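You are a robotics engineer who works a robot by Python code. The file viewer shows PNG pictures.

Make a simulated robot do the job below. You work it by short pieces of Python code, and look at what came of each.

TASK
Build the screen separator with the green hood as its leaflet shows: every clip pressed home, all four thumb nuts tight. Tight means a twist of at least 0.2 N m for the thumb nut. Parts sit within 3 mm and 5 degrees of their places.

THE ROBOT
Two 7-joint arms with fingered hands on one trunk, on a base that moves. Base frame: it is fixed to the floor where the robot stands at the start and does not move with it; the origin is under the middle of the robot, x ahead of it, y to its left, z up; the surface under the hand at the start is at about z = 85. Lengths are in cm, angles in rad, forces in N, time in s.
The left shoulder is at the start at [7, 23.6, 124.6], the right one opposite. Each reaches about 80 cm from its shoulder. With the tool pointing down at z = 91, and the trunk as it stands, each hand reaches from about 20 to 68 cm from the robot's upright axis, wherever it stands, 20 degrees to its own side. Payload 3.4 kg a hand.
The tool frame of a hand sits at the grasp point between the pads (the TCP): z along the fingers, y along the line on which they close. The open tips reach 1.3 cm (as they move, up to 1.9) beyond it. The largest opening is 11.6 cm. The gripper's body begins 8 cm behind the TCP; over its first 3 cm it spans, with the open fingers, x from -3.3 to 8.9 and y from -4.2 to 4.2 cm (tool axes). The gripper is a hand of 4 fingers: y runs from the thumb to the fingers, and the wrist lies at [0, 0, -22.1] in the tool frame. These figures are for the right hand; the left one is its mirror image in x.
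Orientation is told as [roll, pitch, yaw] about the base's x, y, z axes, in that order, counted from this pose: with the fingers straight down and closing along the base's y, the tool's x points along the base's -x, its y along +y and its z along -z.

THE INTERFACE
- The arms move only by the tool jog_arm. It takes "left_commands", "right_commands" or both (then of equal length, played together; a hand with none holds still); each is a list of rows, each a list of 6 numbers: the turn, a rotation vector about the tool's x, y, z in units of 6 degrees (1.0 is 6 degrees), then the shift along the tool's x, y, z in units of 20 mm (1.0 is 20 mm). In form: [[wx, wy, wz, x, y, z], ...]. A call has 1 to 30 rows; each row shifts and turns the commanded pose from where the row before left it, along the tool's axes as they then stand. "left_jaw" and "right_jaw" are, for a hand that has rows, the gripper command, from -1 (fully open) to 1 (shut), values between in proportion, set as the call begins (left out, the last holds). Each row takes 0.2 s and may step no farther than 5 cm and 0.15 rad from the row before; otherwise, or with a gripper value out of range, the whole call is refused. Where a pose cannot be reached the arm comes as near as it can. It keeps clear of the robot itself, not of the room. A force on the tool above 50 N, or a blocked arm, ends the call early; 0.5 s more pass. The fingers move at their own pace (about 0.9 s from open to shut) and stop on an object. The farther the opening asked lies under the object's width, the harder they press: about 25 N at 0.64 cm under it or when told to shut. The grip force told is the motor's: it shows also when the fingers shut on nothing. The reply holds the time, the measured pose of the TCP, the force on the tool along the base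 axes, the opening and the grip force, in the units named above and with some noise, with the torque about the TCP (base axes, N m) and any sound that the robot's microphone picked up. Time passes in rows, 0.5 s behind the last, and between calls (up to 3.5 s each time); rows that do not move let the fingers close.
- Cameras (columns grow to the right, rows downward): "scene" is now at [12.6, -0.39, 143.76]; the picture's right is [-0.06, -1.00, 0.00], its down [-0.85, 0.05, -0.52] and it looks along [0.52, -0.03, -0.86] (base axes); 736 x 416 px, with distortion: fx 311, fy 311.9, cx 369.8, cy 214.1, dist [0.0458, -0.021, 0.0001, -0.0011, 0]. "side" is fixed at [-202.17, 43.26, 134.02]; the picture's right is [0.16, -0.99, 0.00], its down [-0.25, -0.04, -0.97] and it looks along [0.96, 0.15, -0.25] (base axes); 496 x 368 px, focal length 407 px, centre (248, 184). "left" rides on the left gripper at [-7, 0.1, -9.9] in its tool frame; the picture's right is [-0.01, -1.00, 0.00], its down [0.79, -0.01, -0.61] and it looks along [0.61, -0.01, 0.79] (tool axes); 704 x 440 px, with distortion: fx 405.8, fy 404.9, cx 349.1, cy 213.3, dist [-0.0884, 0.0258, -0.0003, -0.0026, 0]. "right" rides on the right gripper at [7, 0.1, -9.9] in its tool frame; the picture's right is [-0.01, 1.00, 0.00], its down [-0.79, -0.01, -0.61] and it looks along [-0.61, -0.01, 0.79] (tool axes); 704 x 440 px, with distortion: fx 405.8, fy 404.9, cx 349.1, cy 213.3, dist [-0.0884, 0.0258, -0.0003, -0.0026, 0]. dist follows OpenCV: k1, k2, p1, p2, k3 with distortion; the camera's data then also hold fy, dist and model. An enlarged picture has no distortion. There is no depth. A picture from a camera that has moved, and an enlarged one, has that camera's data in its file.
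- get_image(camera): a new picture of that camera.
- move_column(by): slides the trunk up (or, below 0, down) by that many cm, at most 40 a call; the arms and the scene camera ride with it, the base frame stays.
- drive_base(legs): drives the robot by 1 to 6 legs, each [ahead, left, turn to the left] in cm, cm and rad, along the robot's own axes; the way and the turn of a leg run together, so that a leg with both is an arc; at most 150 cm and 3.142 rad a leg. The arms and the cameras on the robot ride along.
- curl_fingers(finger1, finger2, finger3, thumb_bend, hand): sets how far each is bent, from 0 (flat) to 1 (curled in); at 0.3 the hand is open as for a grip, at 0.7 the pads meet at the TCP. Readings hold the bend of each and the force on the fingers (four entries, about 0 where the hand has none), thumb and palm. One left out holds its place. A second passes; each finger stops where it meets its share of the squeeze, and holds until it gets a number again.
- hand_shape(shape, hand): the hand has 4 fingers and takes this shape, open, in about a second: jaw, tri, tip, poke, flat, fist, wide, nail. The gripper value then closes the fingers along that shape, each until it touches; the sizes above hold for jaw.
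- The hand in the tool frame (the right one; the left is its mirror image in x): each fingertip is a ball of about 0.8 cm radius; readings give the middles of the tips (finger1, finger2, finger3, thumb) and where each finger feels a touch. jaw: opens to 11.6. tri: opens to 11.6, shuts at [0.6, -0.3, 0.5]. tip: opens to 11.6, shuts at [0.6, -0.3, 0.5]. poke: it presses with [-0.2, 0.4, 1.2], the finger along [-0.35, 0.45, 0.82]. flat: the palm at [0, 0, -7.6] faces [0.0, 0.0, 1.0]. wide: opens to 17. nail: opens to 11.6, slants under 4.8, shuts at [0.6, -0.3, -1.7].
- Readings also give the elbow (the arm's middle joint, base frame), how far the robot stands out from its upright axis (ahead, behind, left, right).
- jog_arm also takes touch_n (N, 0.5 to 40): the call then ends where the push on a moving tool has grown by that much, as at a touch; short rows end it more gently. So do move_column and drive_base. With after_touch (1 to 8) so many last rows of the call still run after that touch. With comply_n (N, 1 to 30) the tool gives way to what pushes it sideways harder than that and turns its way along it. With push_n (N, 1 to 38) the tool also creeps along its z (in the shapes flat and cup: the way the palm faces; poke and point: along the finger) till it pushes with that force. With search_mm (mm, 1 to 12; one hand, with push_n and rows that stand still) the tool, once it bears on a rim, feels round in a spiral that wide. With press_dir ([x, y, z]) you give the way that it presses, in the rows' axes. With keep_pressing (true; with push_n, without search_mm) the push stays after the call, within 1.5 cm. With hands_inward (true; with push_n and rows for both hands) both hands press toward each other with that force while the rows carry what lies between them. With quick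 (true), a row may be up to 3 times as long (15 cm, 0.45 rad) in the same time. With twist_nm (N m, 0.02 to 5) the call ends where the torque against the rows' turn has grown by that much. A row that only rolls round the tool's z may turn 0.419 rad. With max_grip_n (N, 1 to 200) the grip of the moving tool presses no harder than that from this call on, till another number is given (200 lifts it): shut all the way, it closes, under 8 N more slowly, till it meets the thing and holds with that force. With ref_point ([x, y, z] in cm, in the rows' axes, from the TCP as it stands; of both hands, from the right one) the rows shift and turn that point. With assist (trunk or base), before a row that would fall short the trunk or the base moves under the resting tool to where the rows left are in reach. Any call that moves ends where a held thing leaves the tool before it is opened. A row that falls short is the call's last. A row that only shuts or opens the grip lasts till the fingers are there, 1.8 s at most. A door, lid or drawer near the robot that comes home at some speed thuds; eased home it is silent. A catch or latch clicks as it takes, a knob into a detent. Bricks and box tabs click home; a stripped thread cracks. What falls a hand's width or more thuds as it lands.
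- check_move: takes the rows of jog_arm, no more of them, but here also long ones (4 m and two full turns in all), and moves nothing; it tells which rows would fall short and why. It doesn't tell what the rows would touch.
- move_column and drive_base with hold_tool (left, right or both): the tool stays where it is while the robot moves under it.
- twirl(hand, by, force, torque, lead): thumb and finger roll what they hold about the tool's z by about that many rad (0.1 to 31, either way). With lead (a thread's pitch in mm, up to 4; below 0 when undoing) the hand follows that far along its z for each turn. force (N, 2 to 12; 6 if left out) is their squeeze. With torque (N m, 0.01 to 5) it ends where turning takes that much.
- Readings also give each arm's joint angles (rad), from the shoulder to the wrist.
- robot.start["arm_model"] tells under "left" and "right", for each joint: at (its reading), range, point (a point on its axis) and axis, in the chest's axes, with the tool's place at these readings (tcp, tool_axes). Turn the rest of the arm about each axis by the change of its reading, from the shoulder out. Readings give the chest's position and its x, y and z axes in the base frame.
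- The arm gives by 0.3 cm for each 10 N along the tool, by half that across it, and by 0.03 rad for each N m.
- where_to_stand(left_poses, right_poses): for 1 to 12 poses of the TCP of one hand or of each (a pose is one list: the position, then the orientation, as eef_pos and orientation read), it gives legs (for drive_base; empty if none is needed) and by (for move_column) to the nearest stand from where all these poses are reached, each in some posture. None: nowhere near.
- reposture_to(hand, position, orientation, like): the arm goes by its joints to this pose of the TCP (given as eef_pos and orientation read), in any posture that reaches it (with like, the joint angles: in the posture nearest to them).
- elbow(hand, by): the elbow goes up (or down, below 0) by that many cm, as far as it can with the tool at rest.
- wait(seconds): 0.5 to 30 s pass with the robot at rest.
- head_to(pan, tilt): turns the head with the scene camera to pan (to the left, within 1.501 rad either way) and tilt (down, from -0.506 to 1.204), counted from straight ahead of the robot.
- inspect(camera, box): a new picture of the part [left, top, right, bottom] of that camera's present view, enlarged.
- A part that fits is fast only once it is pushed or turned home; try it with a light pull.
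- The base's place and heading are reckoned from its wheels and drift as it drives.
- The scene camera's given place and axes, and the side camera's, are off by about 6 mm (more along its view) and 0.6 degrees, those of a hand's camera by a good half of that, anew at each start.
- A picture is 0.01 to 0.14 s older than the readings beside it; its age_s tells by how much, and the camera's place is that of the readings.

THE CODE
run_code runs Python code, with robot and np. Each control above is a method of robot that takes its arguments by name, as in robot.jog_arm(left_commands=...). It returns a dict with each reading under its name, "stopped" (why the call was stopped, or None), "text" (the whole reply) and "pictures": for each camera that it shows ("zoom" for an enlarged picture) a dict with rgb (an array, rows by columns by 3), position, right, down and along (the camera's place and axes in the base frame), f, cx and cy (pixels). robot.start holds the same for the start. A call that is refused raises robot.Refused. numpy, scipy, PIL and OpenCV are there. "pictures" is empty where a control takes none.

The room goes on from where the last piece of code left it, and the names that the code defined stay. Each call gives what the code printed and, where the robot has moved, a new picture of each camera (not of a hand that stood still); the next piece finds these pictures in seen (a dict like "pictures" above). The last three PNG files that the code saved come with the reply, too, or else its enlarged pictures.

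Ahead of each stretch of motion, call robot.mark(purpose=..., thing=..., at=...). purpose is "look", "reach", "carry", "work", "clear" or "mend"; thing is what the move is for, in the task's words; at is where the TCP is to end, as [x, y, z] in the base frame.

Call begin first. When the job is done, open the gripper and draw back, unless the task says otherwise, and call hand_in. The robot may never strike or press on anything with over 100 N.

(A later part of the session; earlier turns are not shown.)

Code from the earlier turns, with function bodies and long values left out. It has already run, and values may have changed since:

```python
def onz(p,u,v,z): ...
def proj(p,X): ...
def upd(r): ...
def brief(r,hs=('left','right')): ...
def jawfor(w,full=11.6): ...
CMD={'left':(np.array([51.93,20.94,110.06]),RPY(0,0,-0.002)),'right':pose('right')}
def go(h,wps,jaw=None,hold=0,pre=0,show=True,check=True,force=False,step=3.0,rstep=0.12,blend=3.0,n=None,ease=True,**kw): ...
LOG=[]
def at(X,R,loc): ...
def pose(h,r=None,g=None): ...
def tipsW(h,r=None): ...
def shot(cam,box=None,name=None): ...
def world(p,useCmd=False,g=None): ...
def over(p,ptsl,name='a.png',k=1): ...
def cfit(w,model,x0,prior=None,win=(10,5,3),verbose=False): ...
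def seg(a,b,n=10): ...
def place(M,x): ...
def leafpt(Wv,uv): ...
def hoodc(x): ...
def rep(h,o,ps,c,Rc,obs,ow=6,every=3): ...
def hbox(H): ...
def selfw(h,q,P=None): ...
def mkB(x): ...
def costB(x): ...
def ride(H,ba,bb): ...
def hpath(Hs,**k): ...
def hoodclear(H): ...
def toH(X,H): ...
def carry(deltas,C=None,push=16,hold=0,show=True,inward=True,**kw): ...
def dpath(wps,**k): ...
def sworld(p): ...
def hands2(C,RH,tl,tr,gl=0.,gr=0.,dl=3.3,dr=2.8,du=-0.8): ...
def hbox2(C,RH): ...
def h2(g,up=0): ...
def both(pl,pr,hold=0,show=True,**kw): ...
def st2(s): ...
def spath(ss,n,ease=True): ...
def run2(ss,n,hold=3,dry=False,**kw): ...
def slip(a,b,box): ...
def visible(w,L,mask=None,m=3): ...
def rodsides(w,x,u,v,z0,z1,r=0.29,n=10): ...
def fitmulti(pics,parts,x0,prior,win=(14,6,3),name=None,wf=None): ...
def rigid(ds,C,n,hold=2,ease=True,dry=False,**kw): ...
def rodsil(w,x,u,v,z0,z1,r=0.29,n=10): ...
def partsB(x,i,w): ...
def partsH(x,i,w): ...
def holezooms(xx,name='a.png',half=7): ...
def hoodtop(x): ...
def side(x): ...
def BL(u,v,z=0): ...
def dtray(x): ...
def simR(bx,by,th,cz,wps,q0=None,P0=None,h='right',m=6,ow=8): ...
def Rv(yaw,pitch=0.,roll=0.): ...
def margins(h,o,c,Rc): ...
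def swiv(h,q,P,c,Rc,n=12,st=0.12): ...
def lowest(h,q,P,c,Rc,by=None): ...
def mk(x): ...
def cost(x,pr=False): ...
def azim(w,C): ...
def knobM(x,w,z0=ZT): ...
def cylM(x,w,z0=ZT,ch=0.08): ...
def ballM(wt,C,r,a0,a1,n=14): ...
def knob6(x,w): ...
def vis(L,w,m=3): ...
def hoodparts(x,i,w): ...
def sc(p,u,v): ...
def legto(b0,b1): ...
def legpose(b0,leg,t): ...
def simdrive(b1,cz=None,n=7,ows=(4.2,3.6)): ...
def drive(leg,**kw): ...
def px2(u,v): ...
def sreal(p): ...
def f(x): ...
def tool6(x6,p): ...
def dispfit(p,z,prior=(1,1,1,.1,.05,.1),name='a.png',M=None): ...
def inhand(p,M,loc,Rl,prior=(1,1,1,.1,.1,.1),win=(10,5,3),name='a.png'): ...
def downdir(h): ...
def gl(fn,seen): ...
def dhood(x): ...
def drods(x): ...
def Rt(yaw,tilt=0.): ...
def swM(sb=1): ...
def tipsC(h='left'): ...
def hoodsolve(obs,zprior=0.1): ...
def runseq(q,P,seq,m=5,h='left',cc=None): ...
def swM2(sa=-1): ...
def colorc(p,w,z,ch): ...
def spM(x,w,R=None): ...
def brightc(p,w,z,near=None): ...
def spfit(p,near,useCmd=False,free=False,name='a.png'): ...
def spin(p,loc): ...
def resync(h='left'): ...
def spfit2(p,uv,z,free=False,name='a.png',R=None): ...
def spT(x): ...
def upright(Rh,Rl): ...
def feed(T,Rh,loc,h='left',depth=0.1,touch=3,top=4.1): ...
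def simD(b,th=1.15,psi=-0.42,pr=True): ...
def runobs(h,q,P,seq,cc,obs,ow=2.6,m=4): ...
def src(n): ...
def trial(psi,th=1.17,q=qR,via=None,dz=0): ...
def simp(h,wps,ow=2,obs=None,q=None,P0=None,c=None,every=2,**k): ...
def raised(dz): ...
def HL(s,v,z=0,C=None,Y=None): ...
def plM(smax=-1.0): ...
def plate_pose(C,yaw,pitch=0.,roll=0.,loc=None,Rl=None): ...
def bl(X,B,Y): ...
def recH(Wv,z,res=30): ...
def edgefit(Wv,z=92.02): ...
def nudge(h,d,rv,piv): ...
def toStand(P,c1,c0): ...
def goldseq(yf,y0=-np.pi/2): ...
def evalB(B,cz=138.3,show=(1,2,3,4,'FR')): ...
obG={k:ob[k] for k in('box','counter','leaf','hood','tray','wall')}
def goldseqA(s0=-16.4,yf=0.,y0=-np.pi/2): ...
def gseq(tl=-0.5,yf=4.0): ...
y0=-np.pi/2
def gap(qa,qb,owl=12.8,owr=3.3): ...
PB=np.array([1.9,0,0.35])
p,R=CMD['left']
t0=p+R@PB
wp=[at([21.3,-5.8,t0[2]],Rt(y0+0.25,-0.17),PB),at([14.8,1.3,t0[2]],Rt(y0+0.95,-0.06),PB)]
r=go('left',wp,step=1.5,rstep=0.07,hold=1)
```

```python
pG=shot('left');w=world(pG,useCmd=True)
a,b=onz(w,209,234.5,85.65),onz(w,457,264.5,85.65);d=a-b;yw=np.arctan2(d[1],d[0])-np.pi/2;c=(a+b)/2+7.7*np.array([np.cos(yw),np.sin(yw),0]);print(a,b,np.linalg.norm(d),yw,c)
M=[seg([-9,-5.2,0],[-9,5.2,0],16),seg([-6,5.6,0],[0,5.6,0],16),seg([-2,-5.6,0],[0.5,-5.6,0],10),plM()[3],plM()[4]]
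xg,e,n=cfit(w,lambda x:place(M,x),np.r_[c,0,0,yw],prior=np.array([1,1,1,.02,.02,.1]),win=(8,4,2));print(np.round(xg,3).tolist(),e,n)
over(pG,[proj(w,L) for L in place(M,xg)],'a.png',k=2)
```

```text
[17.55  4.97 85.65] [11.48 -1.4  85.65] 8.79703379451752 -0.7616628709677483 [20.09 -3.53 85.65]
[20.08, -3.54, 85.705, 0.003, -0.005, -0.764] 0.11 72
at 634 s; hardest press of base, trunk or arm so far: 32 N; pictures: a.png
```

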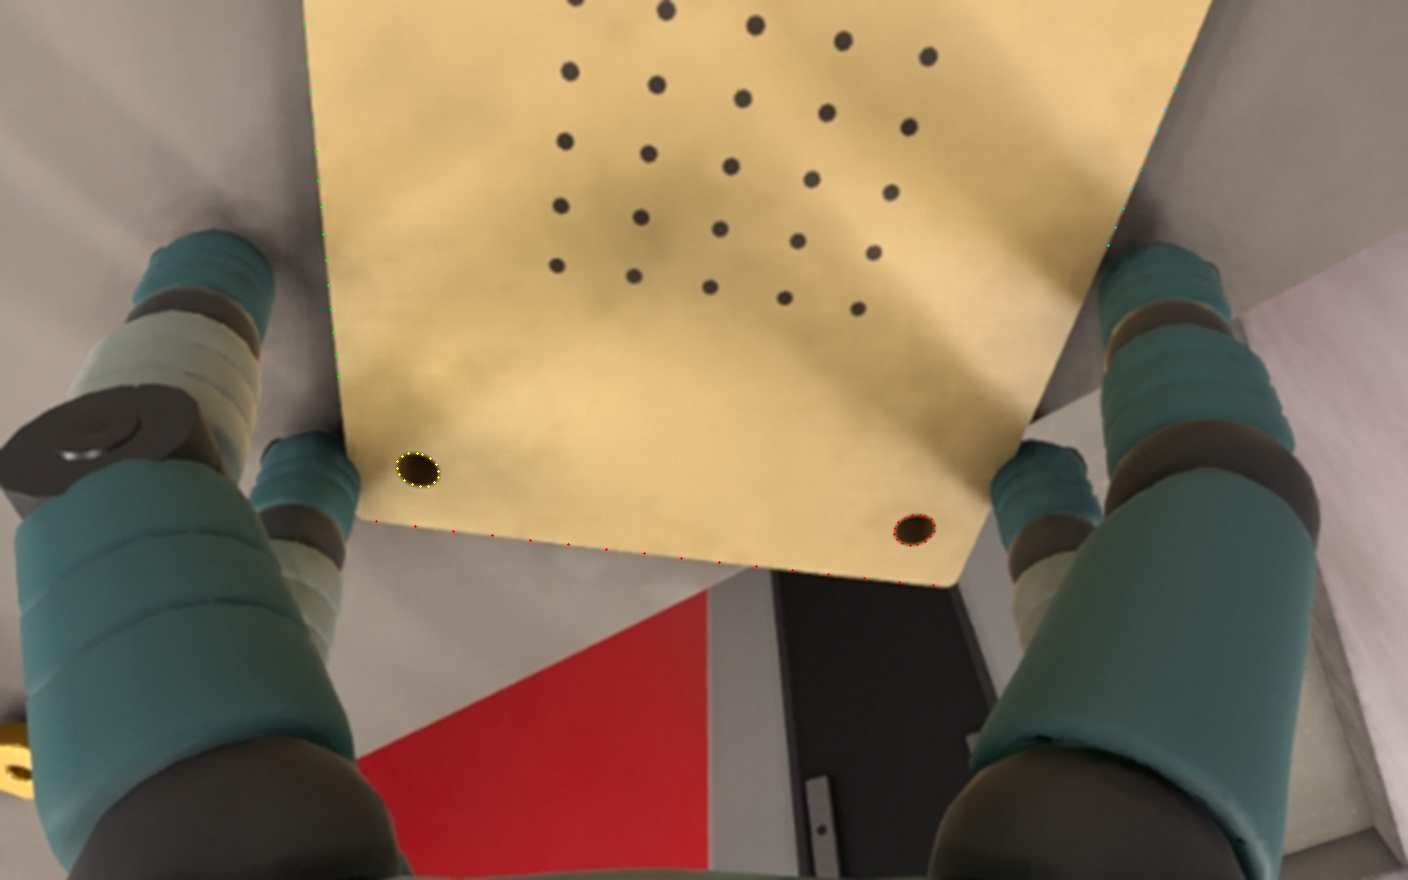

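```python
robot.mark(purpose='reach',thing='gold plate',at=[19.5,-3.0,86.1])
GC=xg[:3]*[1,1,0]+[0,0,85.1];GY=xg[5];RGc=Rt(GY,0.0);TIP=np.array([0,0,0.4])
wp=[at(HL(-3.6,0,1.15,GC,GY),Rt(GY,-0.02),TIP),at(HL(-0.8,0,1.05,GC,GY),RGc,TIP)]
simp('left',wp,ow=12.1,obs=obG,every=3,step=1.2,rstep=0.05)
r=go('left',wp,pre=1,jaw=jawfor(12.0,17),step=1.2,rstep=0.05,blend=0.8,max_grip_n=22)
r=go('left',[at(HL(-0.8,0,0.45,GC,GY),RGc,TIP)],n=4,ease=False,touch_n=3)
print(r['left_fingertips']);print(tipsW('left'))
pG=shot('left');w=world(pG,useCmd=True)
GM=[seg([-9,-5.2,0],[-9,5.2,0],16),seg([-8.6,5.6,0],[-5,5.6,0],10),seg([-8.6,-5.6,0],[-5,-5.6,0],10),seg([2.6,5.6,0],[4,5.6,0],8),seg([2.6,-5.6,0],[4,-5.6,0],8),plM()[3],plM()[4]]
x,e,n=cfit(w,lambda x:place(GM,x),xg,prior=np.array([1,1,1,.02,.02,.1]),win=(8,4,2));print(np.round(x,3).tolist(),e,n,tool6(x,pG)[0])
over(pG,[proj(w,L) for L in place(GM,x)],'a.png',k=2)
```

```text
0 [16.5 -0.  86.4] [ 0.75  0.18 -1.81  1.63 -2.48  1.31 -0.38] el [ 21.  29. 118.] [ 8.9  4.  28.2] lim 0.38 
3 [18.  -1.5 86.6] [ 0.79  0.11 -1.79  1.54 -2.38  1.3  -0.53] el [ 22.  27. 119.] [ 9.6  3.4 28.2] lim 0.48 
6 [19.5 -3.  86.6] [ 0.8   0.05 -1.77  1.43 -2.33  1.29 -0.62] el [ 22.  26. 119.] [10.2  2.8 28. ] lim 0.46 
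t 636.7 stopped: None | base [-6.85, 8.18, -0.161] chest z 138.25
  left pos [19.56, -2.73, 86.39] ori [-0.002, 0.002, -0.773] F [0.0, 0.4, -0.3] M [-0.01, 0.03, 0.0] open 11.96 grip 0.0
    q [0.799, 0.054, -1.775, 1.44, -2.334, 1.293, -0.602] elbow [22.54, 26.18, 118.78] ff [0.0, 0.1, 0.1, 0.0, 0.0, 0.1]
  >> left joints allow a turn about the tool's z of: [2.618, -4.014]
  >> hardest press of base, trunk or arm so far: 32 N
  >> stops so far: 4
    cmd [19.5  -2.99 86.55] meas-cmd [-0.14 -0.06 -0.16] [-0.    0.16 -0.03]
t 638.0 stopped: None | base [-6.85, 8.18, -0.161] chest z 138.25
  left pos [19.87, -2.56, 86.03] ori [-0.002, 0.0, -0.771] F [-0.4, 0.0, 2.7] M [-0.03, 0.03, 0.02] open 11.95 grip 0.1
    q [0.798, 0.052, -1.777, 1.424, -2.335, 1.283, -0.607] elbow [21.85, 26.15, 118.74] ff [0.7, 0.8, 0.6, 0.1, 1.0, 0.1]
  >> left_touch: [[-1.92, 6.86, 1.12], [1.88, 6.78, 1.06], [1.96, -6.79, 1.03], [-1.94, -6.69, 1.09]]
  >> left joints allow a turn about the tool's z of: [2.618, -4.014]
  >> hardest press of base, trunk or arm so far: 32 N
  >> stops so far: 4
    cmd [19.5  -2.99 85.95] meas-cmd [0.17 0.11 0.08] [-0.08  0.08  0.08]
[[-1.92, 6.93, 0.31], [2.01, 6.82, 0.3], [1.91, -6.85, 0.32], [-1.92, -6.77, 0.47]]
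[[25.85  0.8  85.71]
 [22.93  3.44 85.72]
 [13.56 -6.51 85.72]
 [16.38 -9.1  85.57]]
[20.005, -3.594, 85.562, 0.0, 0.002, -0.766] 0.11 84 [-0.78 -0.09  0.39]
at 638 s; hardest press of base, trunk or arm so far: 32 N; pictures: scene, left, side, a.png
```

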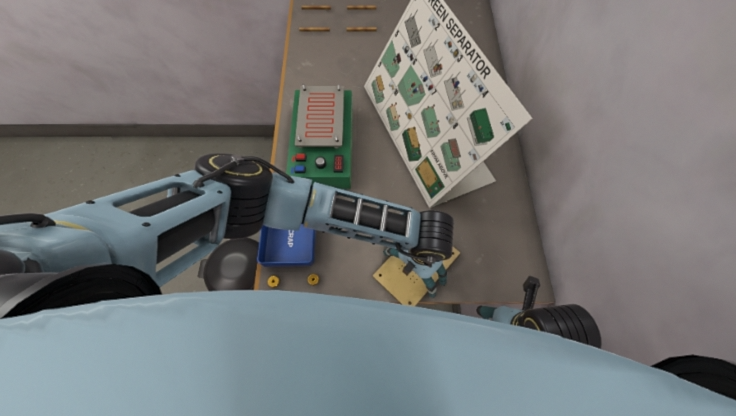

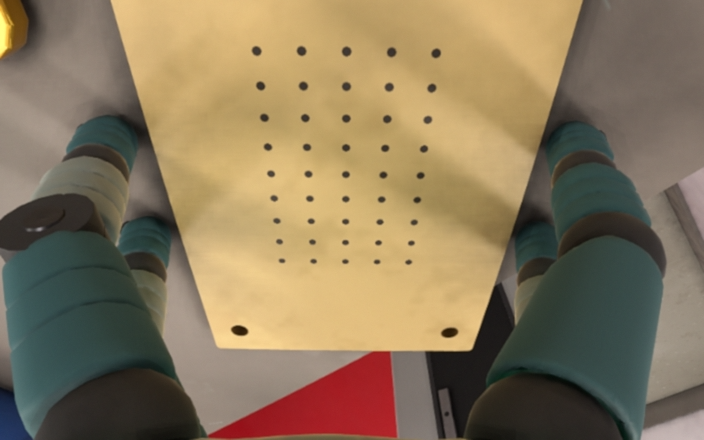

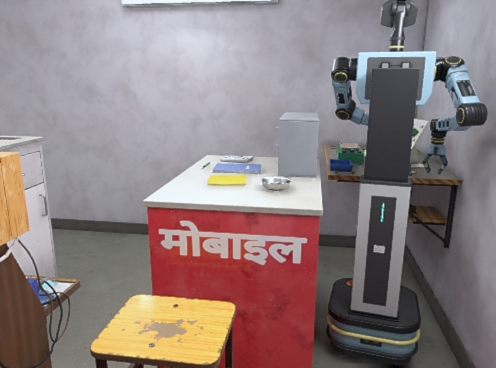

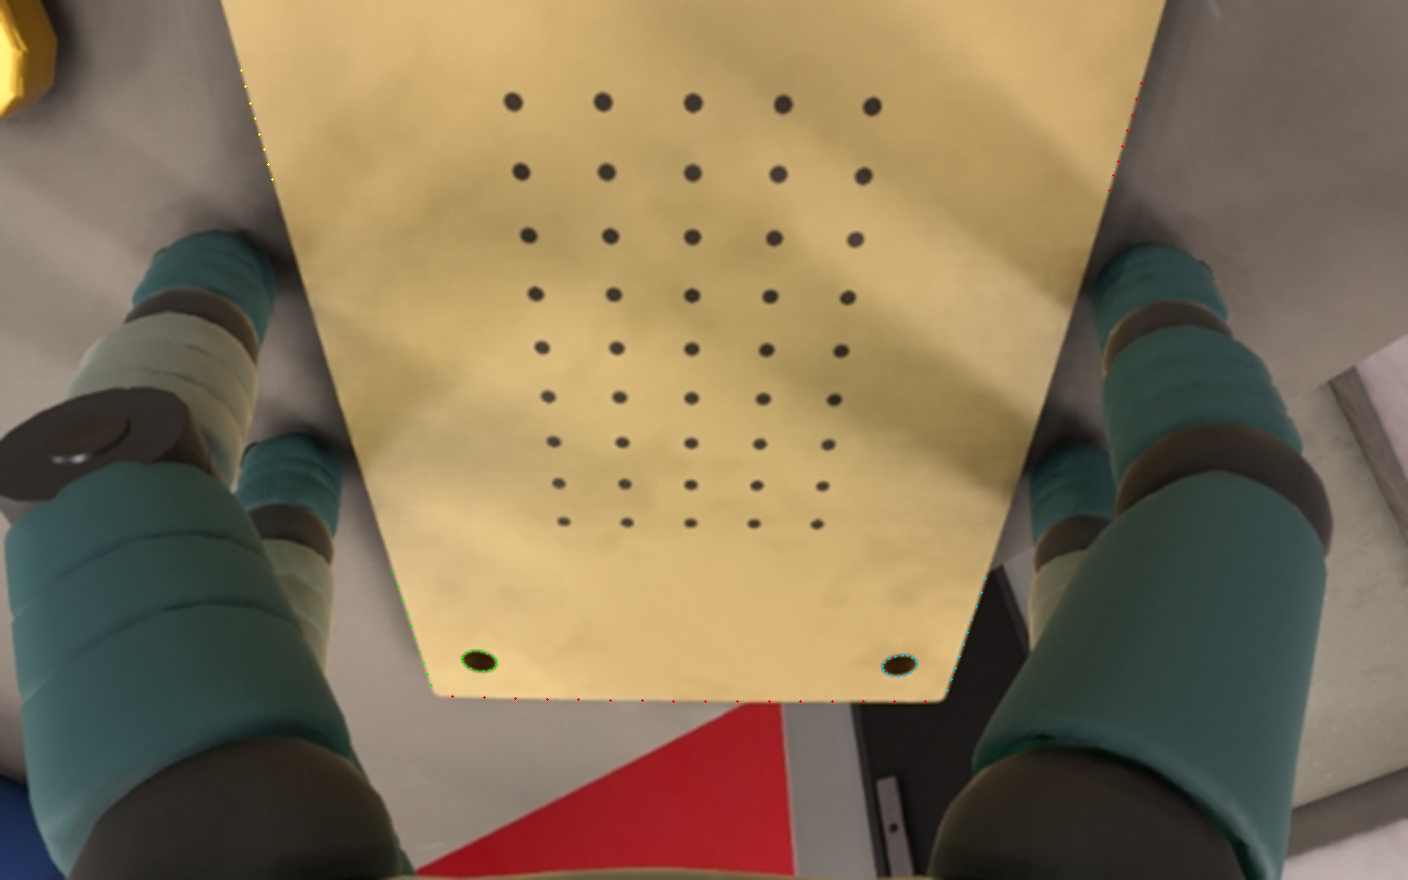

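```python
r=go('left',[],hold=5,jaw=1.0,max_grip_n=22)
pG=shot('left');w=world(pG,useCmd=True)
x,e,n=cfit(w,lambda x:place(GM,x),xg,prior=np.array([1,1,1,.1,.1,.1]),win=(8,4,2));LOCG,RLG=tool6(x,pG);print(np.round(x,3).tolist(),e,n,LOCG)
ff=r['left_finger forces'];assert min(ff[0],ff[1],ff[2],ff[4])>8
robot.mark(purpose='carry',thing='gold plate',at=[55.2,19.3,94.7])
p,R=CMD['left']
r=go('left',[(p+[0,0,2.0],R)],n=5,hold=4)
pG=shot('left');x,e,n=inhand(pG,GM,LOCG,RLG,win=(8,4,2),name=None);LOCG,RLG=tool6(x,pG);print(np.round(x,3).tolist(),e,n,LOCG)
```

```text
t 639.3 stopped: None | base [-6.85, 8.18, -0.161] chest z 138.25
  left pos [19.75, -2.8, 86.13] ori [-0.002, 0.0, -0.771] F [-0.6, -1.2, 6.2] M [-0.02, 0.06, 0.02] open 10.61 grip 21.8
    q [0.798, 0.052, -1.777, 1.426, -2.334, 1.283, -0.607] elbow [21.85, 26.15, 118.74] ff [21.2, 20.1, 20.0, 0.0, 22.7, 0.1]
  >> left_mean force: [-0.34, -0.24, 4.68]
  >> left_touch: [[-1.95, 5.7, 0.17], [1.92, 5.74, 0.37], [1.92, -5.58, 0.35], [-1.89, -5.6, 0.42]]
  >> right_mean force: [-0.02, -0.1, -0.06]
  >> left joints allow a turn about the tool's z of: [2.618, -4.014]
  >> hardest press of base, trunk or arm so far: 32 N
  >> stops so far: 4
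    cmd [19.5  -2.99 85.95] meas-cmd [ 0.05 -0.13  0.18] [-0.08  0.08  0.08]
[20.094, -3.479, 85.475, 0.002, 0.001, -0.766] 0.11 84 [-0.77  0.05  0.47]
t 641.2 stopped: None | base [-6.85, 8.18, -0.161] chest z 138.25
  left pos [19.73, -2.61, 87.73] ori [0.0, 0.002, -0.771] F [0.2, -0.8, -4.7] M [0.01, 0.03, 0.01] open 10.61 grip 21.7
    q [0.824, 0.07, -1.763, 1.492, -2.32, 1.326, -0.588] elbow [22.89, 26.17, 119.05] ff [21.2, 20.7, 20.2, 0.0, 21.8, 0.0]
  >> left_mean force: [-0.26, 0.03, -4.08]
  >> left_touch: [[-1.92, 5.69, 0.41], [1.91, 5.76, 0.41], [1.91, -5.5, 0.34], [-1.89, -5.54, 0.35]]
  >> right_mean force: [-0.07, -0.01, 0.06]
  >> left joints allow a turn about the tool's z of: [2.618, -4.014]
  >> hardest press of base, trunk or arm so far: 32 N
  >> stops so far: 4
    cmd [19.5  -2.99 87.95] meas-cmd [ 0.03  0.06 -0.22] [0.08 0.08 0.08]
[20.095, -3.474, 87.435, 0.002, -0.0, -0.766] 0.13 84 [-0.76  0.06  0.51]
at 641 s; hardest press of base, trunk or arm so far: 32 N; pictures: scene, left, side
```

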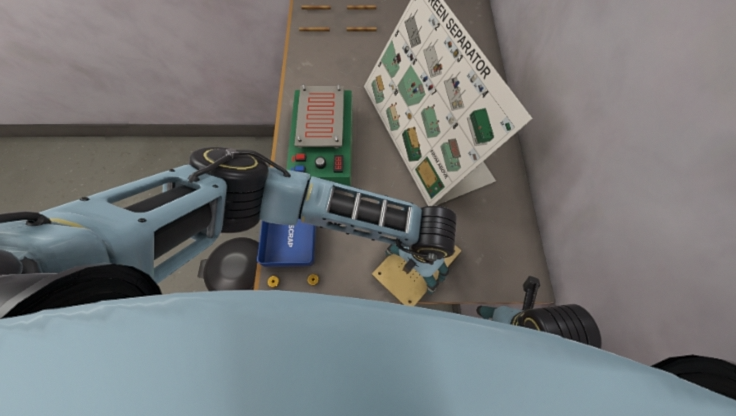

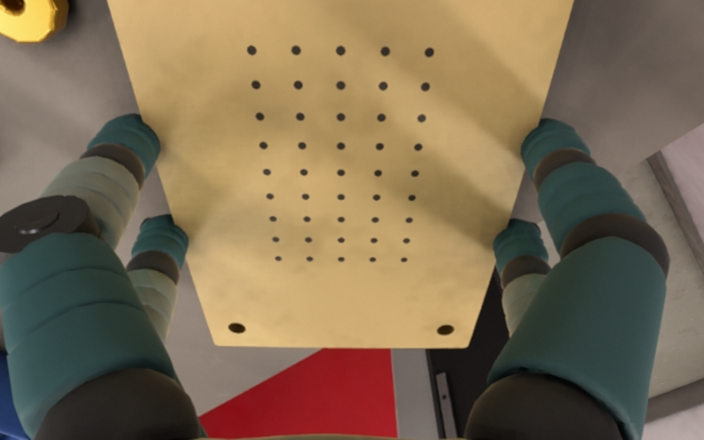

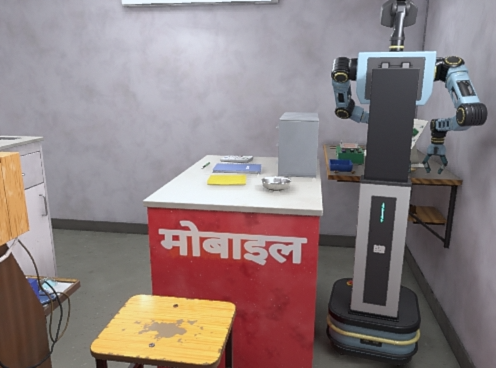

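```python
r=upd(robot.wait(seconds=1.0))
pG=shot('left');x,e,n=inhand(pG,GM,LOCG,RLG,win=(6,3,2),name=None);L2,RLG=tool6(x,pG);print(np.round(x,3).tolist(),e,n,np.round(L2,3).tolist(),np.round(LOCG,3).tolist())
assert L2[2]-LOCG[2]<0.025
LOCG=L2
pp=lambda C,yaw,pitch=0.:plate_pose(C,yaw,pitch,0.,LOCG,RLG)
wp=[pp([25,3,95.0],-0.35),pp([40,13,98.8],-0.08),pp([53.5,18.8,98.3],-0.006),pp([55.9,19.35,97.2],-0.006)]
simp('left',wp,ow=11.2,step=2.4,every=3)
r=go('left',wp,step=2.4,hold=2)
pG=shot('left');x,e,n=inhand(pG,GM,LOCG,RLG,win=(6,3,2),name=None);print(np.round(x,3).tolist(),e,n,tool6(x,pG)[0])
z1=shot('scene',[280,112,360,162],'a.png');z2=shot('scene',[305,66,375,116],'b.png');z3=shot('left',[195,295,505,385],'c.png')
```

```text
[20.095, -3.474, 87.435, 0.002, -0.0, -0.766] 0.12 84 [-0.765, 0.059, 0.515] [-0.765, 0.059, 0.515]
0 [20.1 -2.2 88.9] [ 0.84  0.1  -1.74  1.53 -2.31  1.35 -0.55] el [ 23.  27. 120.] [10.4  3.7 29.1] lim 0.5 bench:1.9tip gold:3.5tip table:2.6tip
3 [23.2  1.8 93.8] [ 0.89  0.29 -1.63  1.76 -2.26  1.46 -0.34] el [ 24.  32. 121.] [11.5  6.4 31.9] lim 0.55 
6 [28.1  5.7 96.5] [ 0.93  0.44 -1.53  1.81 -2.19  1.48 -0.31] el [ 25.  36. 123.] [13.8  8.4 33.9] lim 0.53 
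9 [33.9  9.5 98. ] [ 0.97  0.55 -1.45  1.75 -2.1   1.47 -0.39] el [ 25.  38. 125.] [16.4  9.8 35.3] lim 0.54 
12 [39.8 13.1 99.1] [ 1.02  0.6  -1.39  1.62 -2.03  1.45 -0.49] el [ 26.  40. 126.] [18.8 10.5 36.2] lim 0.56 knob:4.3tip
15 [46.3 16.  99.1] [ 1.06  0.55 -1.36  1.35 -1.97  1.42 -0.68] el [ 26.  38. 127.] [20.7 10.2 36.4] lim 0.59 rods:2.0tip
18 [52.8 18.6 98.5] [ 1.12  0.41 -1.33  0.93 -1.93  1.37 -0.92] el [ 28.  35. 128.] [22.5  9.  36.1] lim 0.64 rods:2.5tip
20 [55.1 19.3 97.7] [ 1.15  0.29 -1.32  0.66 -1.91  1.33 -1.06] el [ 28.  31. 128.] [22.9  7.9 35.6] lim 0.63 hood:4.4tip rods:4.3tip
t 648.2 stopped: None | base [-6.85, 8.18, -0.161] chest z 138.27
  left pos [55.53, 19.2, 97.45] ori [0.0, 0.0, -0.017] F [0.0, -0.3, -4.0] M [0.0, 0.05, -0.01] open 10.61 grip 21.8
    q [1.14, 0.321, -1.314, 0.724, -1.929, 1.337, -1.033] elbow [28.82, 32.23, 127.45] ff [21.8, 19.7, 19.9, 0.0, 21.7, 0.0]
  >> left_mean force: [0.27, -0.1, -4.32]
  >> left_touch: [[-1.98, 5.69, 0.48], [1.87, 5.53, 0.52], [1.92, -5.62, 0.54], [-1.84, -5.54, 0.54]]
  >> right_mean force: [0.07, -0.04, 0.09]
  >> left joints allow a turn about the tool's z of: [1.92, -4.189]
  >> hardest press of base, trunk or arm so far: 32 N
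  >> stops so far: 4
    cmd [55.13 19.3  97.72] meas-cmd [ 0.01 -0.12 -0.27] [ 0.1  -0.02 -0.24]
[55.901, 19.337, 97.121, 0.001, 0.006, -0.007] 0.17 84 [-0.77  0.05  0.59]
at 648 s; hardest press of base, trunk or arm so far: 32 N; pictures: scene, left, side, a.png, b.png, c.png
```

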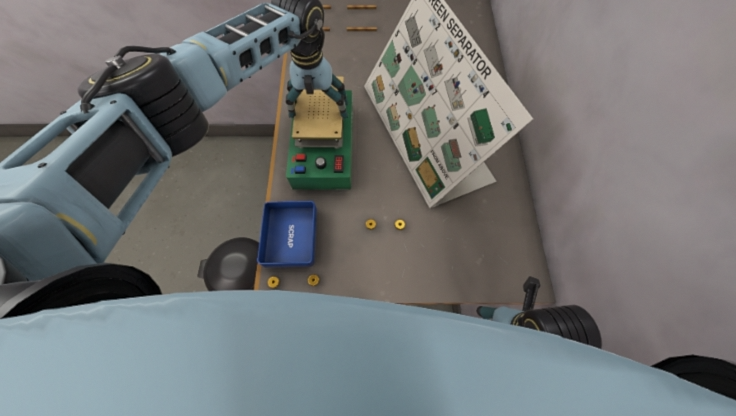

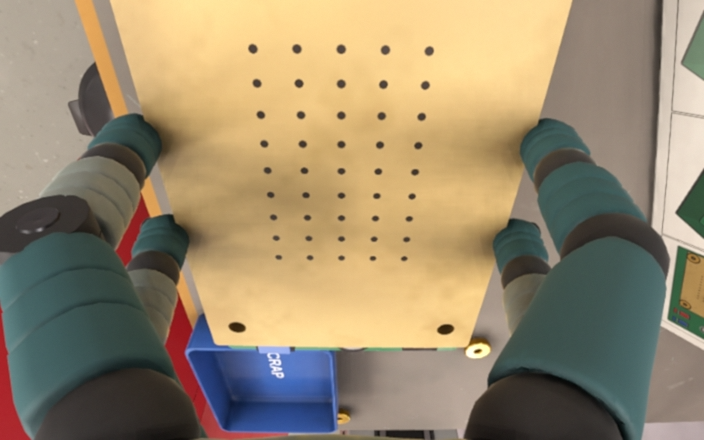

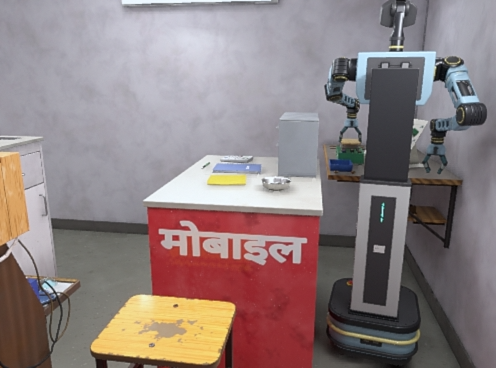

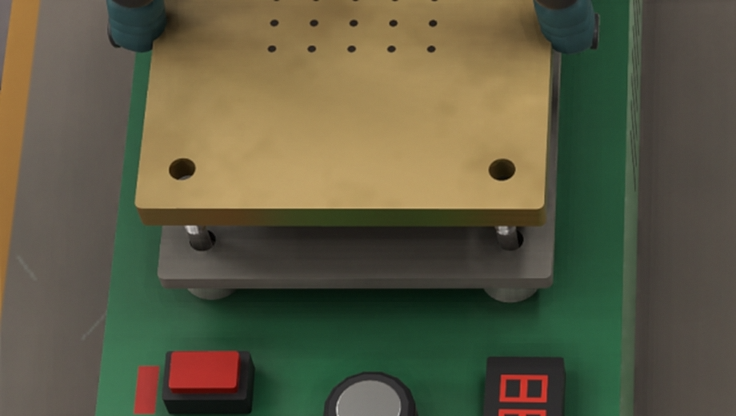

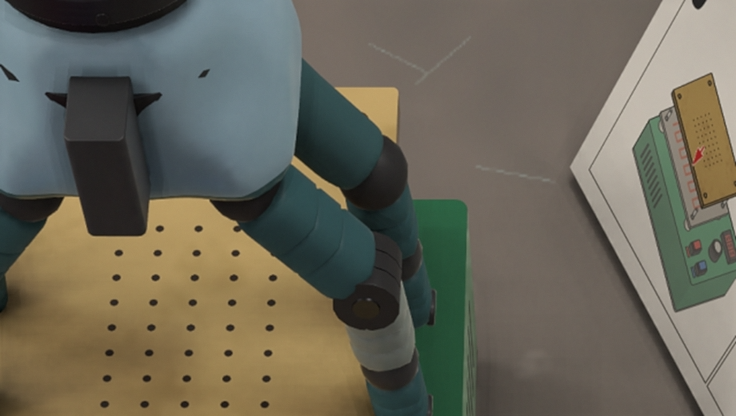

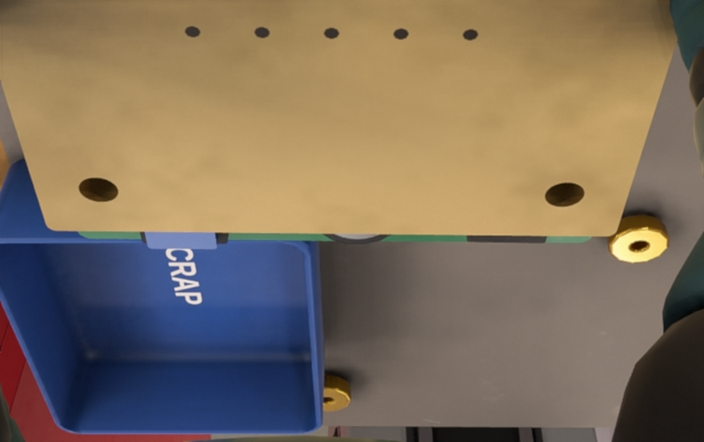

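```python
w1,w2,w3=sworld(z1),sworld(z2),world(z3,useCmd=True)
for zt in(96.7,96.87,97.05):
    a,b=onz(w1,182,169,zt),onz(w1,502,169.5,zt)
    print(zt,a,b,np.linalg.norm(a-b).round(3),'right edge',onz(w1,545.5,200,zt),onz(w1,551,70,zt),onz(w2,398.5,100,zt-.08),'far edge',onz(w2,370,87,zt-.09))
print('rods NL (48.28,23.78) NR (48.18,14.97) FR (63.7,14.91)')
for zh in(92.2,92.35,92.5): print(zh,onz(w3,110,239,zh),onz(w3,440,241.5,zh),onz(w3,570,242.5,zh))
print(onz(w3,98.5,189.5,97.17),onz(w3,564.5,194.5,97.17))
```

```text
96.7 [48.62 23.75 96.7 ] [48.55 14.87 96.7 ] 8.874 right edge [47.53 13.64 96.7 ] [51.94 13.61 96.7 ] [64.91 13.56 96.62] far edge [65.43 14.43 96.61]
96.87 [48.49 23.7  96.87] [48.43 14.85 96.87] 8.849 right edge [47.41 13.62 96.87] [51.81 13.59 96.87] [64.73 13.54 96.79] far edge [65.26 14.41 96.78]
97.05 [48.35 23.65 97.05] [48.29 14.83 97.05] 8.822 right edge [47.27 13.6  97.05] [51.66 13.57 97.05] [64.55 13.53 96.97] far edge [65.07 14.39 96.96]
rods NL (48.28,23.78) NR (48.18,14.97) FR (63.7,14.91)
92.2 [39.24 26.04 92.2 ] [39.22 16.35 92.2 ] [39.21 12.54 92.2 ]
92.35 [39.46 25.97 92.35] [39.45 16.38 92.35] [39.44 12.6  92.35]
92.5 [39.69 25.9  92.5 ] [39.67 16.41 92.5 ] [39.66 12.67 92.5 ]
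[48.23 23.77 97.17] [48.17 14.98 97.17]
at 648 s; hardest press of base, trunk or arm so far: 32 N; pictures: none, as the robot has not moved
```

```python
p,R=CMD['left'];pm0=pose('left')[0];tgt=pm0[:2]+[-0.15,0.12]
r=go('left',[(p+[-0.2,0.08,-0.35],R)],n=2,hold=1,show=False)
pm=pose('left')[0];err=tgt-pm[:2];print(pm-pm0,err)
p,R=CMD['left'];cx=np.clip(err,-0.12,0.12)*0.7
r=go('left',[(p+[cx[0],cx[1],-0.12],R),(p+[cx[0],cx[1],-1.2],R)],n=9,ease=False,blend=0.01,hold=1,touch_n=2.5)
print(pose('left')[0]-pm0)
z1=shot('scene',[280,112,360,162],'a.png');z3=shot('left',[195,295,505,385],'c.png')
```

```text
[-0.26  0.15 -0.27] [ 0.11 -0.03]
t 651.1 stopped: None | base [-6.85, 8.18, -0.161] chest z 138.27
  left pos [55.5, 19.36, 96.21] ori [0.0, 0.0, -0.017] F [-0.2, 0.9, -4.3] M [-0.04, 0.05, 0.01] open 10.61 grip 21.6
    q [1.124, 0.291, -1.318, 0.661, -1.929, 1.304, -1.059] elbow [28.68, 31.76, 127.32] ff [22.0, 19.9, 19.9, 0.0, 22.0, 0.0]
  >> left_touch: [[-1.86, 5.69, 0.51], [1.93, 5.63, 0.47], [1.94, -5.61, 0.5], [-1.87, -5.53, 0.55]]
  >> left joints allow a turn about the tool's z of: [1.92, -4.189]
  >> hardest press of base, trunk or arm so far: 32 N
  >> stops so far: 4
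    cmd [55.01 19.36 96.17] meas-cmd [ 0.1  -0.02  0.04] [ 0.1  -0.02 -0.24]
[-0.03  0.16 -1.24]
at 651 s; hardest press of base, trunk or arm so far: 32 N; pictures: scene, left, side, a.png, c.png
```

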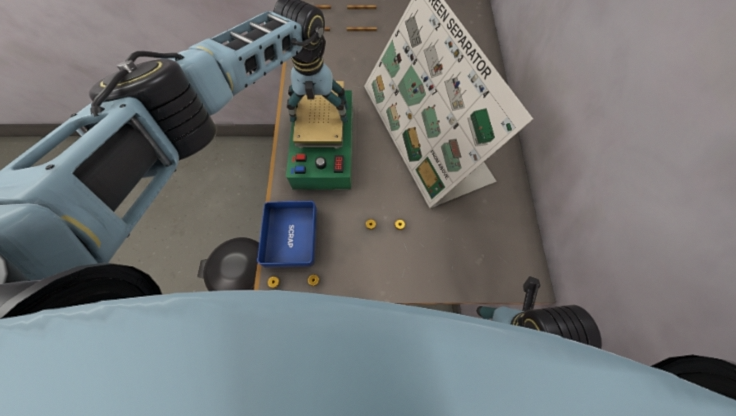

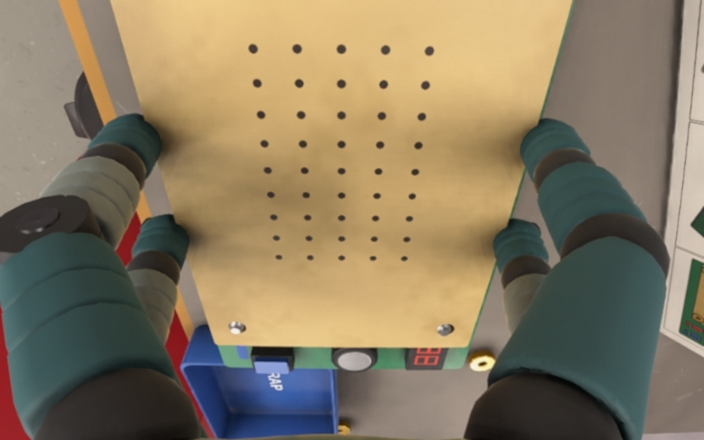

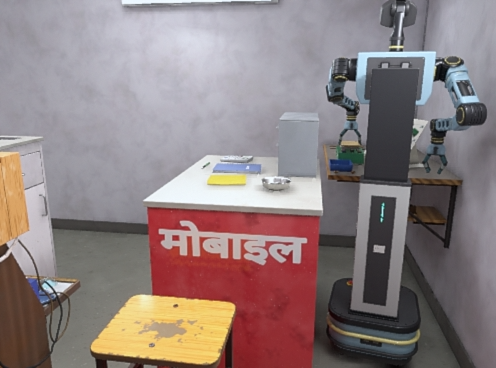

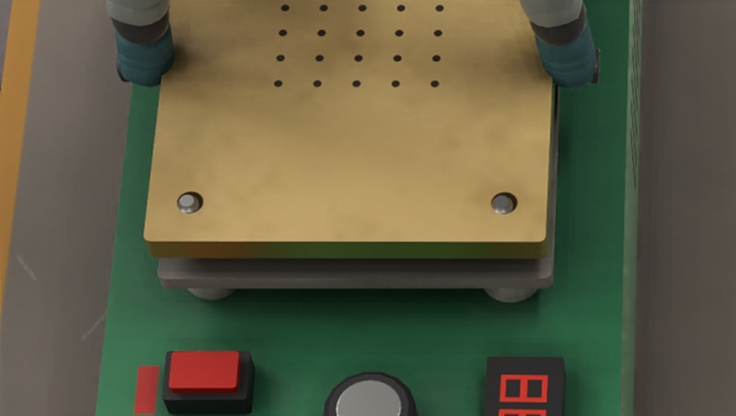

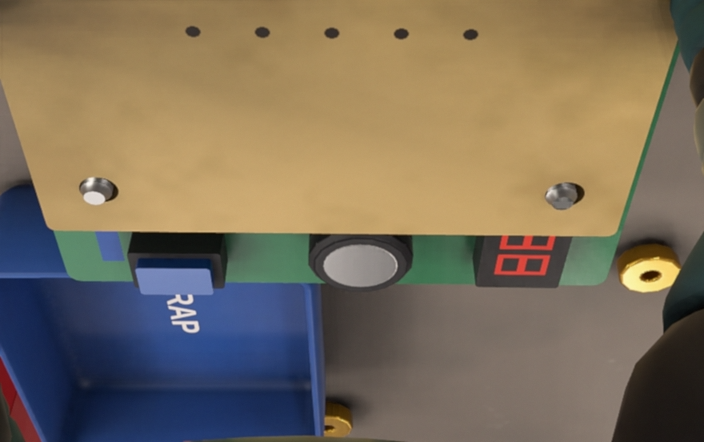

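```python
p,R=CMD['left']
r=go('left',[(p+[-0.06,0.02,-1.75],R)],n=9,ease=False,hold=1,touch_n=5)
print(pose('left')[0]-pm0)
z1=shot('scene',[280,112,360,162],'a.png');z3=shot('left',[195,295,505,385],'c.png')
```

```text
t 653.2 stopped: stopped in row 8 (left hand): the force on the tool changed by as much as was asked; the commanded pose now lies on the row's line, as far along as the tool got | base [-6.85, 8.19, -0.161] chest z 138.21
  left pos [55.44, 19.31, 95.32] ori [-0.002, 0.0, -0.017] F [-0.6, 0.2, -2.4] M [-0.04, 0.01, 0.02] open 10.61 grip 22.0
    q [1.115, 0.271, -1.321, 0.623, -1.929, 1.283, -1.077] elbow [28.88, 30.83, 126.8] ff [22.1, 20.1, 19.8, 0.0, 22.1, 0.1]
  >> left_touch: [[-1.92, 5.7, 0.51], [1.86, 5.61, 0.58], [1.88, -5.68, 0.49], [-1.84, -5.51, 0.48]]
  >> left joints allow a turn about the tool's z of: [1.92, -4.189]
  >> hardest press of base, trunk or arm so far: 32 N
  >> stops so far: 4
  >> stopped in row 8 (left hand): the force on the tool changed by as much as was asked; the commanded pose now lies on the row's line, as far along as the tool got
[-0.09  0.11 -2.13]
at 653 s; hardest press of base, trunk or arm so far: 32 N; pictures: scene, left, side, a.png, c.png
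```

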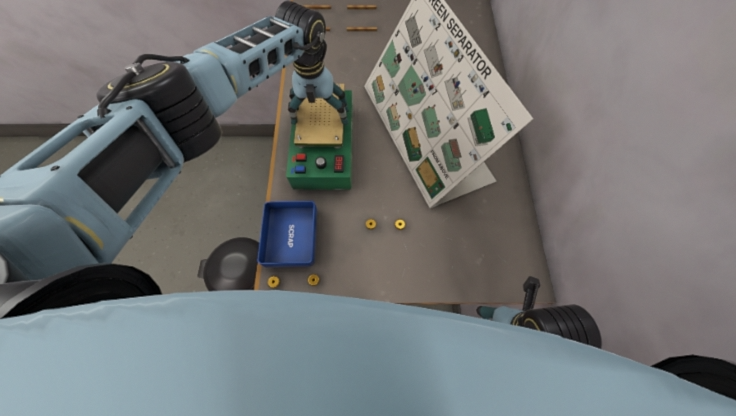

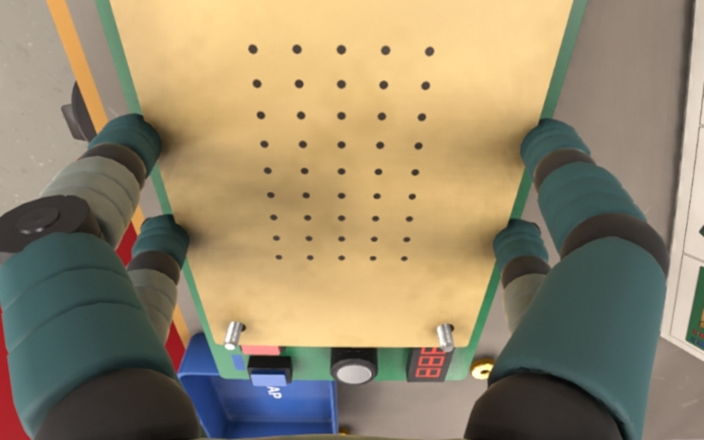

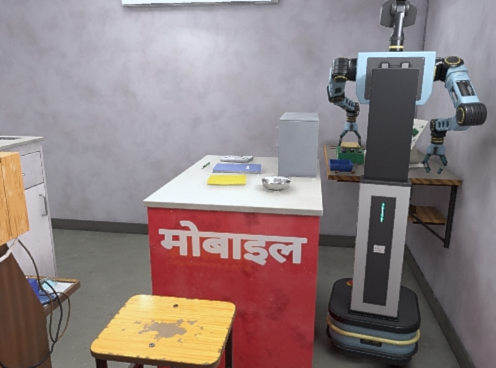

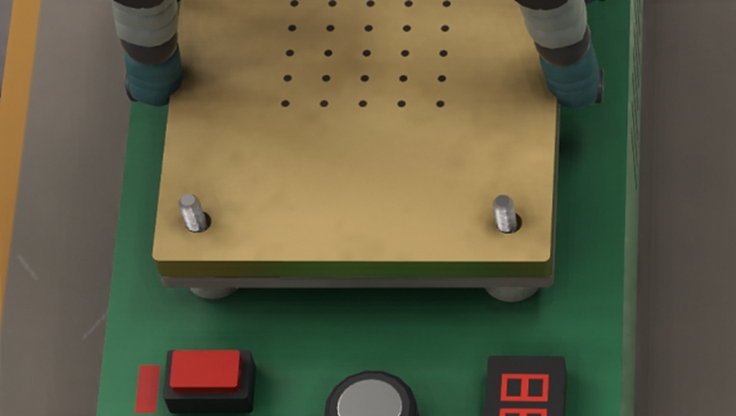

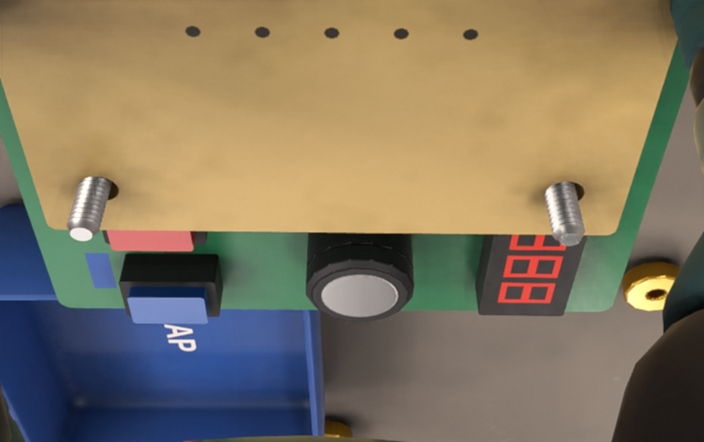

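```python
p,R=CMD['left']
r=go('left',[(p+[0,0.05,-0.6],R)],n=4,ease=False,hold=2,touch_n=7)
print(pose('left')[0]-pm0)
z1=shot('scene',[280,112,360,162],'a.png');z3=shot('left',[195,295,505,385],'c.png')
```

```text
t 654.6 stopped: stopped in row 4 (left hand): the force on the tool changed by as much as was asked; the commanded pose now lies on the row's line, as far along as the tool got | base [-6.85, 8.19, -0.161] chest z 138.21
  left pos [55.4, 19.41, 95.29] ori [0.0, 0.0, -0.017] F [0.0, 1.0, 1.0] M [0.07, -0.03, 0.01] open 10.45 grip 22.3
    q [1.117, 0.269, -1.321, 0.616, -1.927, 1.283, -1.08] elbow [28.55, 30.83, 127.11] ff [20.5, 18.7, 17.1, 0.1, 18.2, 0.1]
  >> left_touch: [[-1.89, 5.63, 0.5], [1.87, 5.64, 0.51], [1.91, -5.56, 0.45], [-1.96, -5.6, 0.58]]
  >> left joints allow a turn about the tool's z of: [1.92, -4.189]
  >> hardest press of base, trunk or arm so far: 32 N
  >> stops so far: 4
  >> stopped in row 4 (left hand): the force on the tool changed by as much as was asked; the commanded pose now lies on the row's line, as far along as the tool got
[-0.13  0.21 -2.16]
at 655 s; hardest press of base, trunk or arm so far: 32 N; pictures: scene, side, a.png, c.png
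```

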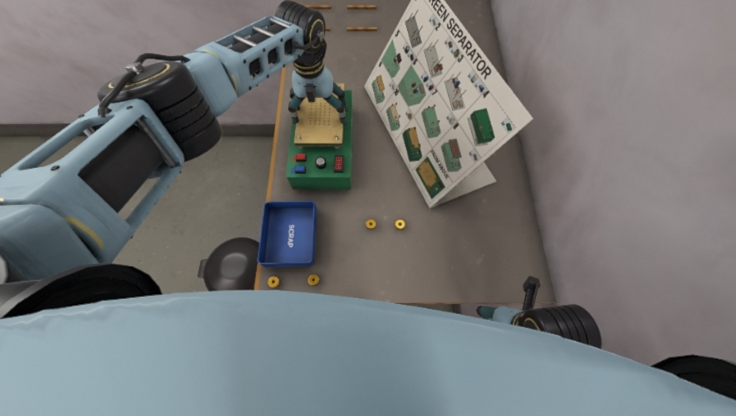

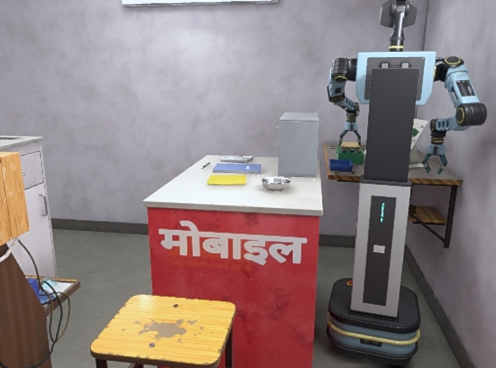

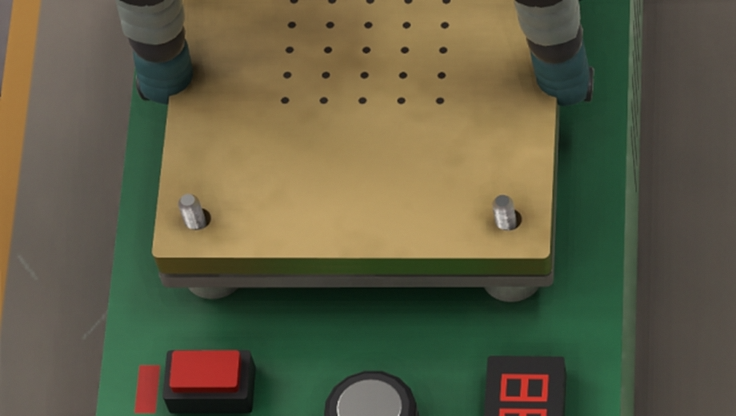

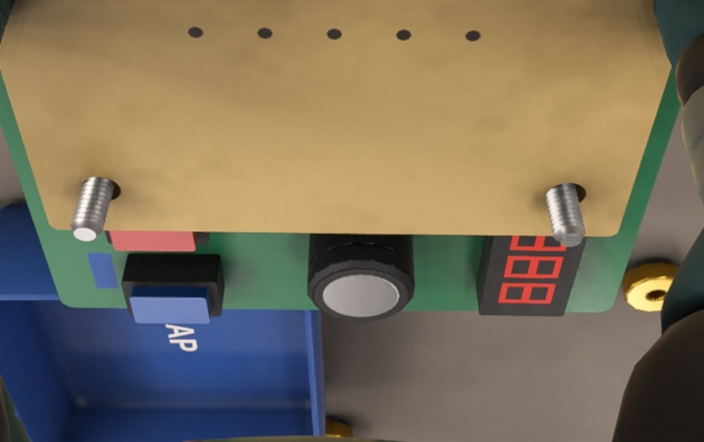

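```python
robot.mark(purpose='clear',thing='gold plate',at=[48,19.5,101.5])
r=go('left',[],hold=2,jaw=jawfor(12.7,17),show=False)
print(r['left_finger forces'],r['left_opening']);assert max(r['left_finger forces'])<0.6
p,R=CMD['left']
r=go('left',[(p+[0,0,3.5],R),(np.array([46,19.5,102.]),R)],step=2.6,blend=2)
r=upd(robot.hand_shape(shape='nail',hand='left'));brief(r,('left',));print(r['left_fingertips'],r['left_bend'])
z1=shot('scene',[280,75,370,160],'a.png');z2=shot('side',[325,135,385,175],'b.png')
print(sorted(set(tuple(np.round(p_['r']['robot x, y, heading'],1)) for p_ in LOG if 'r' in p_)))
```

```text
[0.1, 0.0, 0.1, 0.0, 0.0, 0.0] 12.91
t 658.3 stopped: None | base [-6.85, 8.18, -0.161] chest z 138.22
  left pos [46.34, 19.65, 102.09] ori [0.0, -0.002, -0.017] F [0.0, -0.6, -0.7] M [0.0, 0.0, 0.02] open 12.92 grip 0.0
    q [1.082, 0.696, -1.321, 1.503, -1.937, 1.47, -0.648] elbow [26.24, 42.18, 128.22] ff [0.0, 0.0, 0.0, 0.1, 0.0, 0.1]
  >> left joints allow a turn about the tool's z of: [2.269, -4.014]
  >> hardest press of base, trunk or arm so far: 32 N
  >> stops so far: 4
    cmd [ 46.   19.5 102. ] meas-cmd [-0.05  0.05  0.09] [ 0.63 -0.17 -0.15]
t 659.2 stopped: None | base [-6.85, 8.18, -0.161] chest z 138.36
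  left pos [46.32, 19.66, 102.12] ori [0.0, -0.002, -0.017] F [0.4, -0.8, 0.0] M [0.01, -0.01, -0.04] open 11.59 grip 0.0
    q [1.082, 0.696, -1.321, 1.503, -1.936, 1.471, -0.648] elbow [26.24, 42.18, 128.22] ff [0.1, 0.0, 0.0, 0.1, 0.1, 0.0]
  >> hardest press of base, trunk or arm so far: 32 N
  >> stops so far: 4
[[-1.88, 6.58, 0.52], [1.93, 6.63, 0.55], [1.88, -6.67, 0.52], [-1.88, -6.78, 0.53]] [0.29, 0.29, 0.29, 0.19]
[(np.float64(-7.4), np.float64(7.3), np.float64(-0.2)), (np.float64(-7.4), np.float64(7.4), np.float64(-0.2)), (np.float64(-6.9), np.float64(8.2), np.float64(-0.2)), (np.float64(-6.8), np.float64(8.2), np.float64(-0.2)), (np.float64(-1.5), np.float64(4.2), np.float64(-0.7)), (np.float64(-1.5), np.float64(4.2), np.float64(-0.6)), (np.float64(0.3), np.float64(0.2), np.float64(-0.0)), (np.float64(6.2), np.float64(2.6), np.float64(-0.8)), (np.float64(7.0), np.float64(8.4), np.float64(0.0))]
at 659 s; hardest press of base, trunk or arm so far: 32 N; pictures: scene, left, side, a.png, b.png
```

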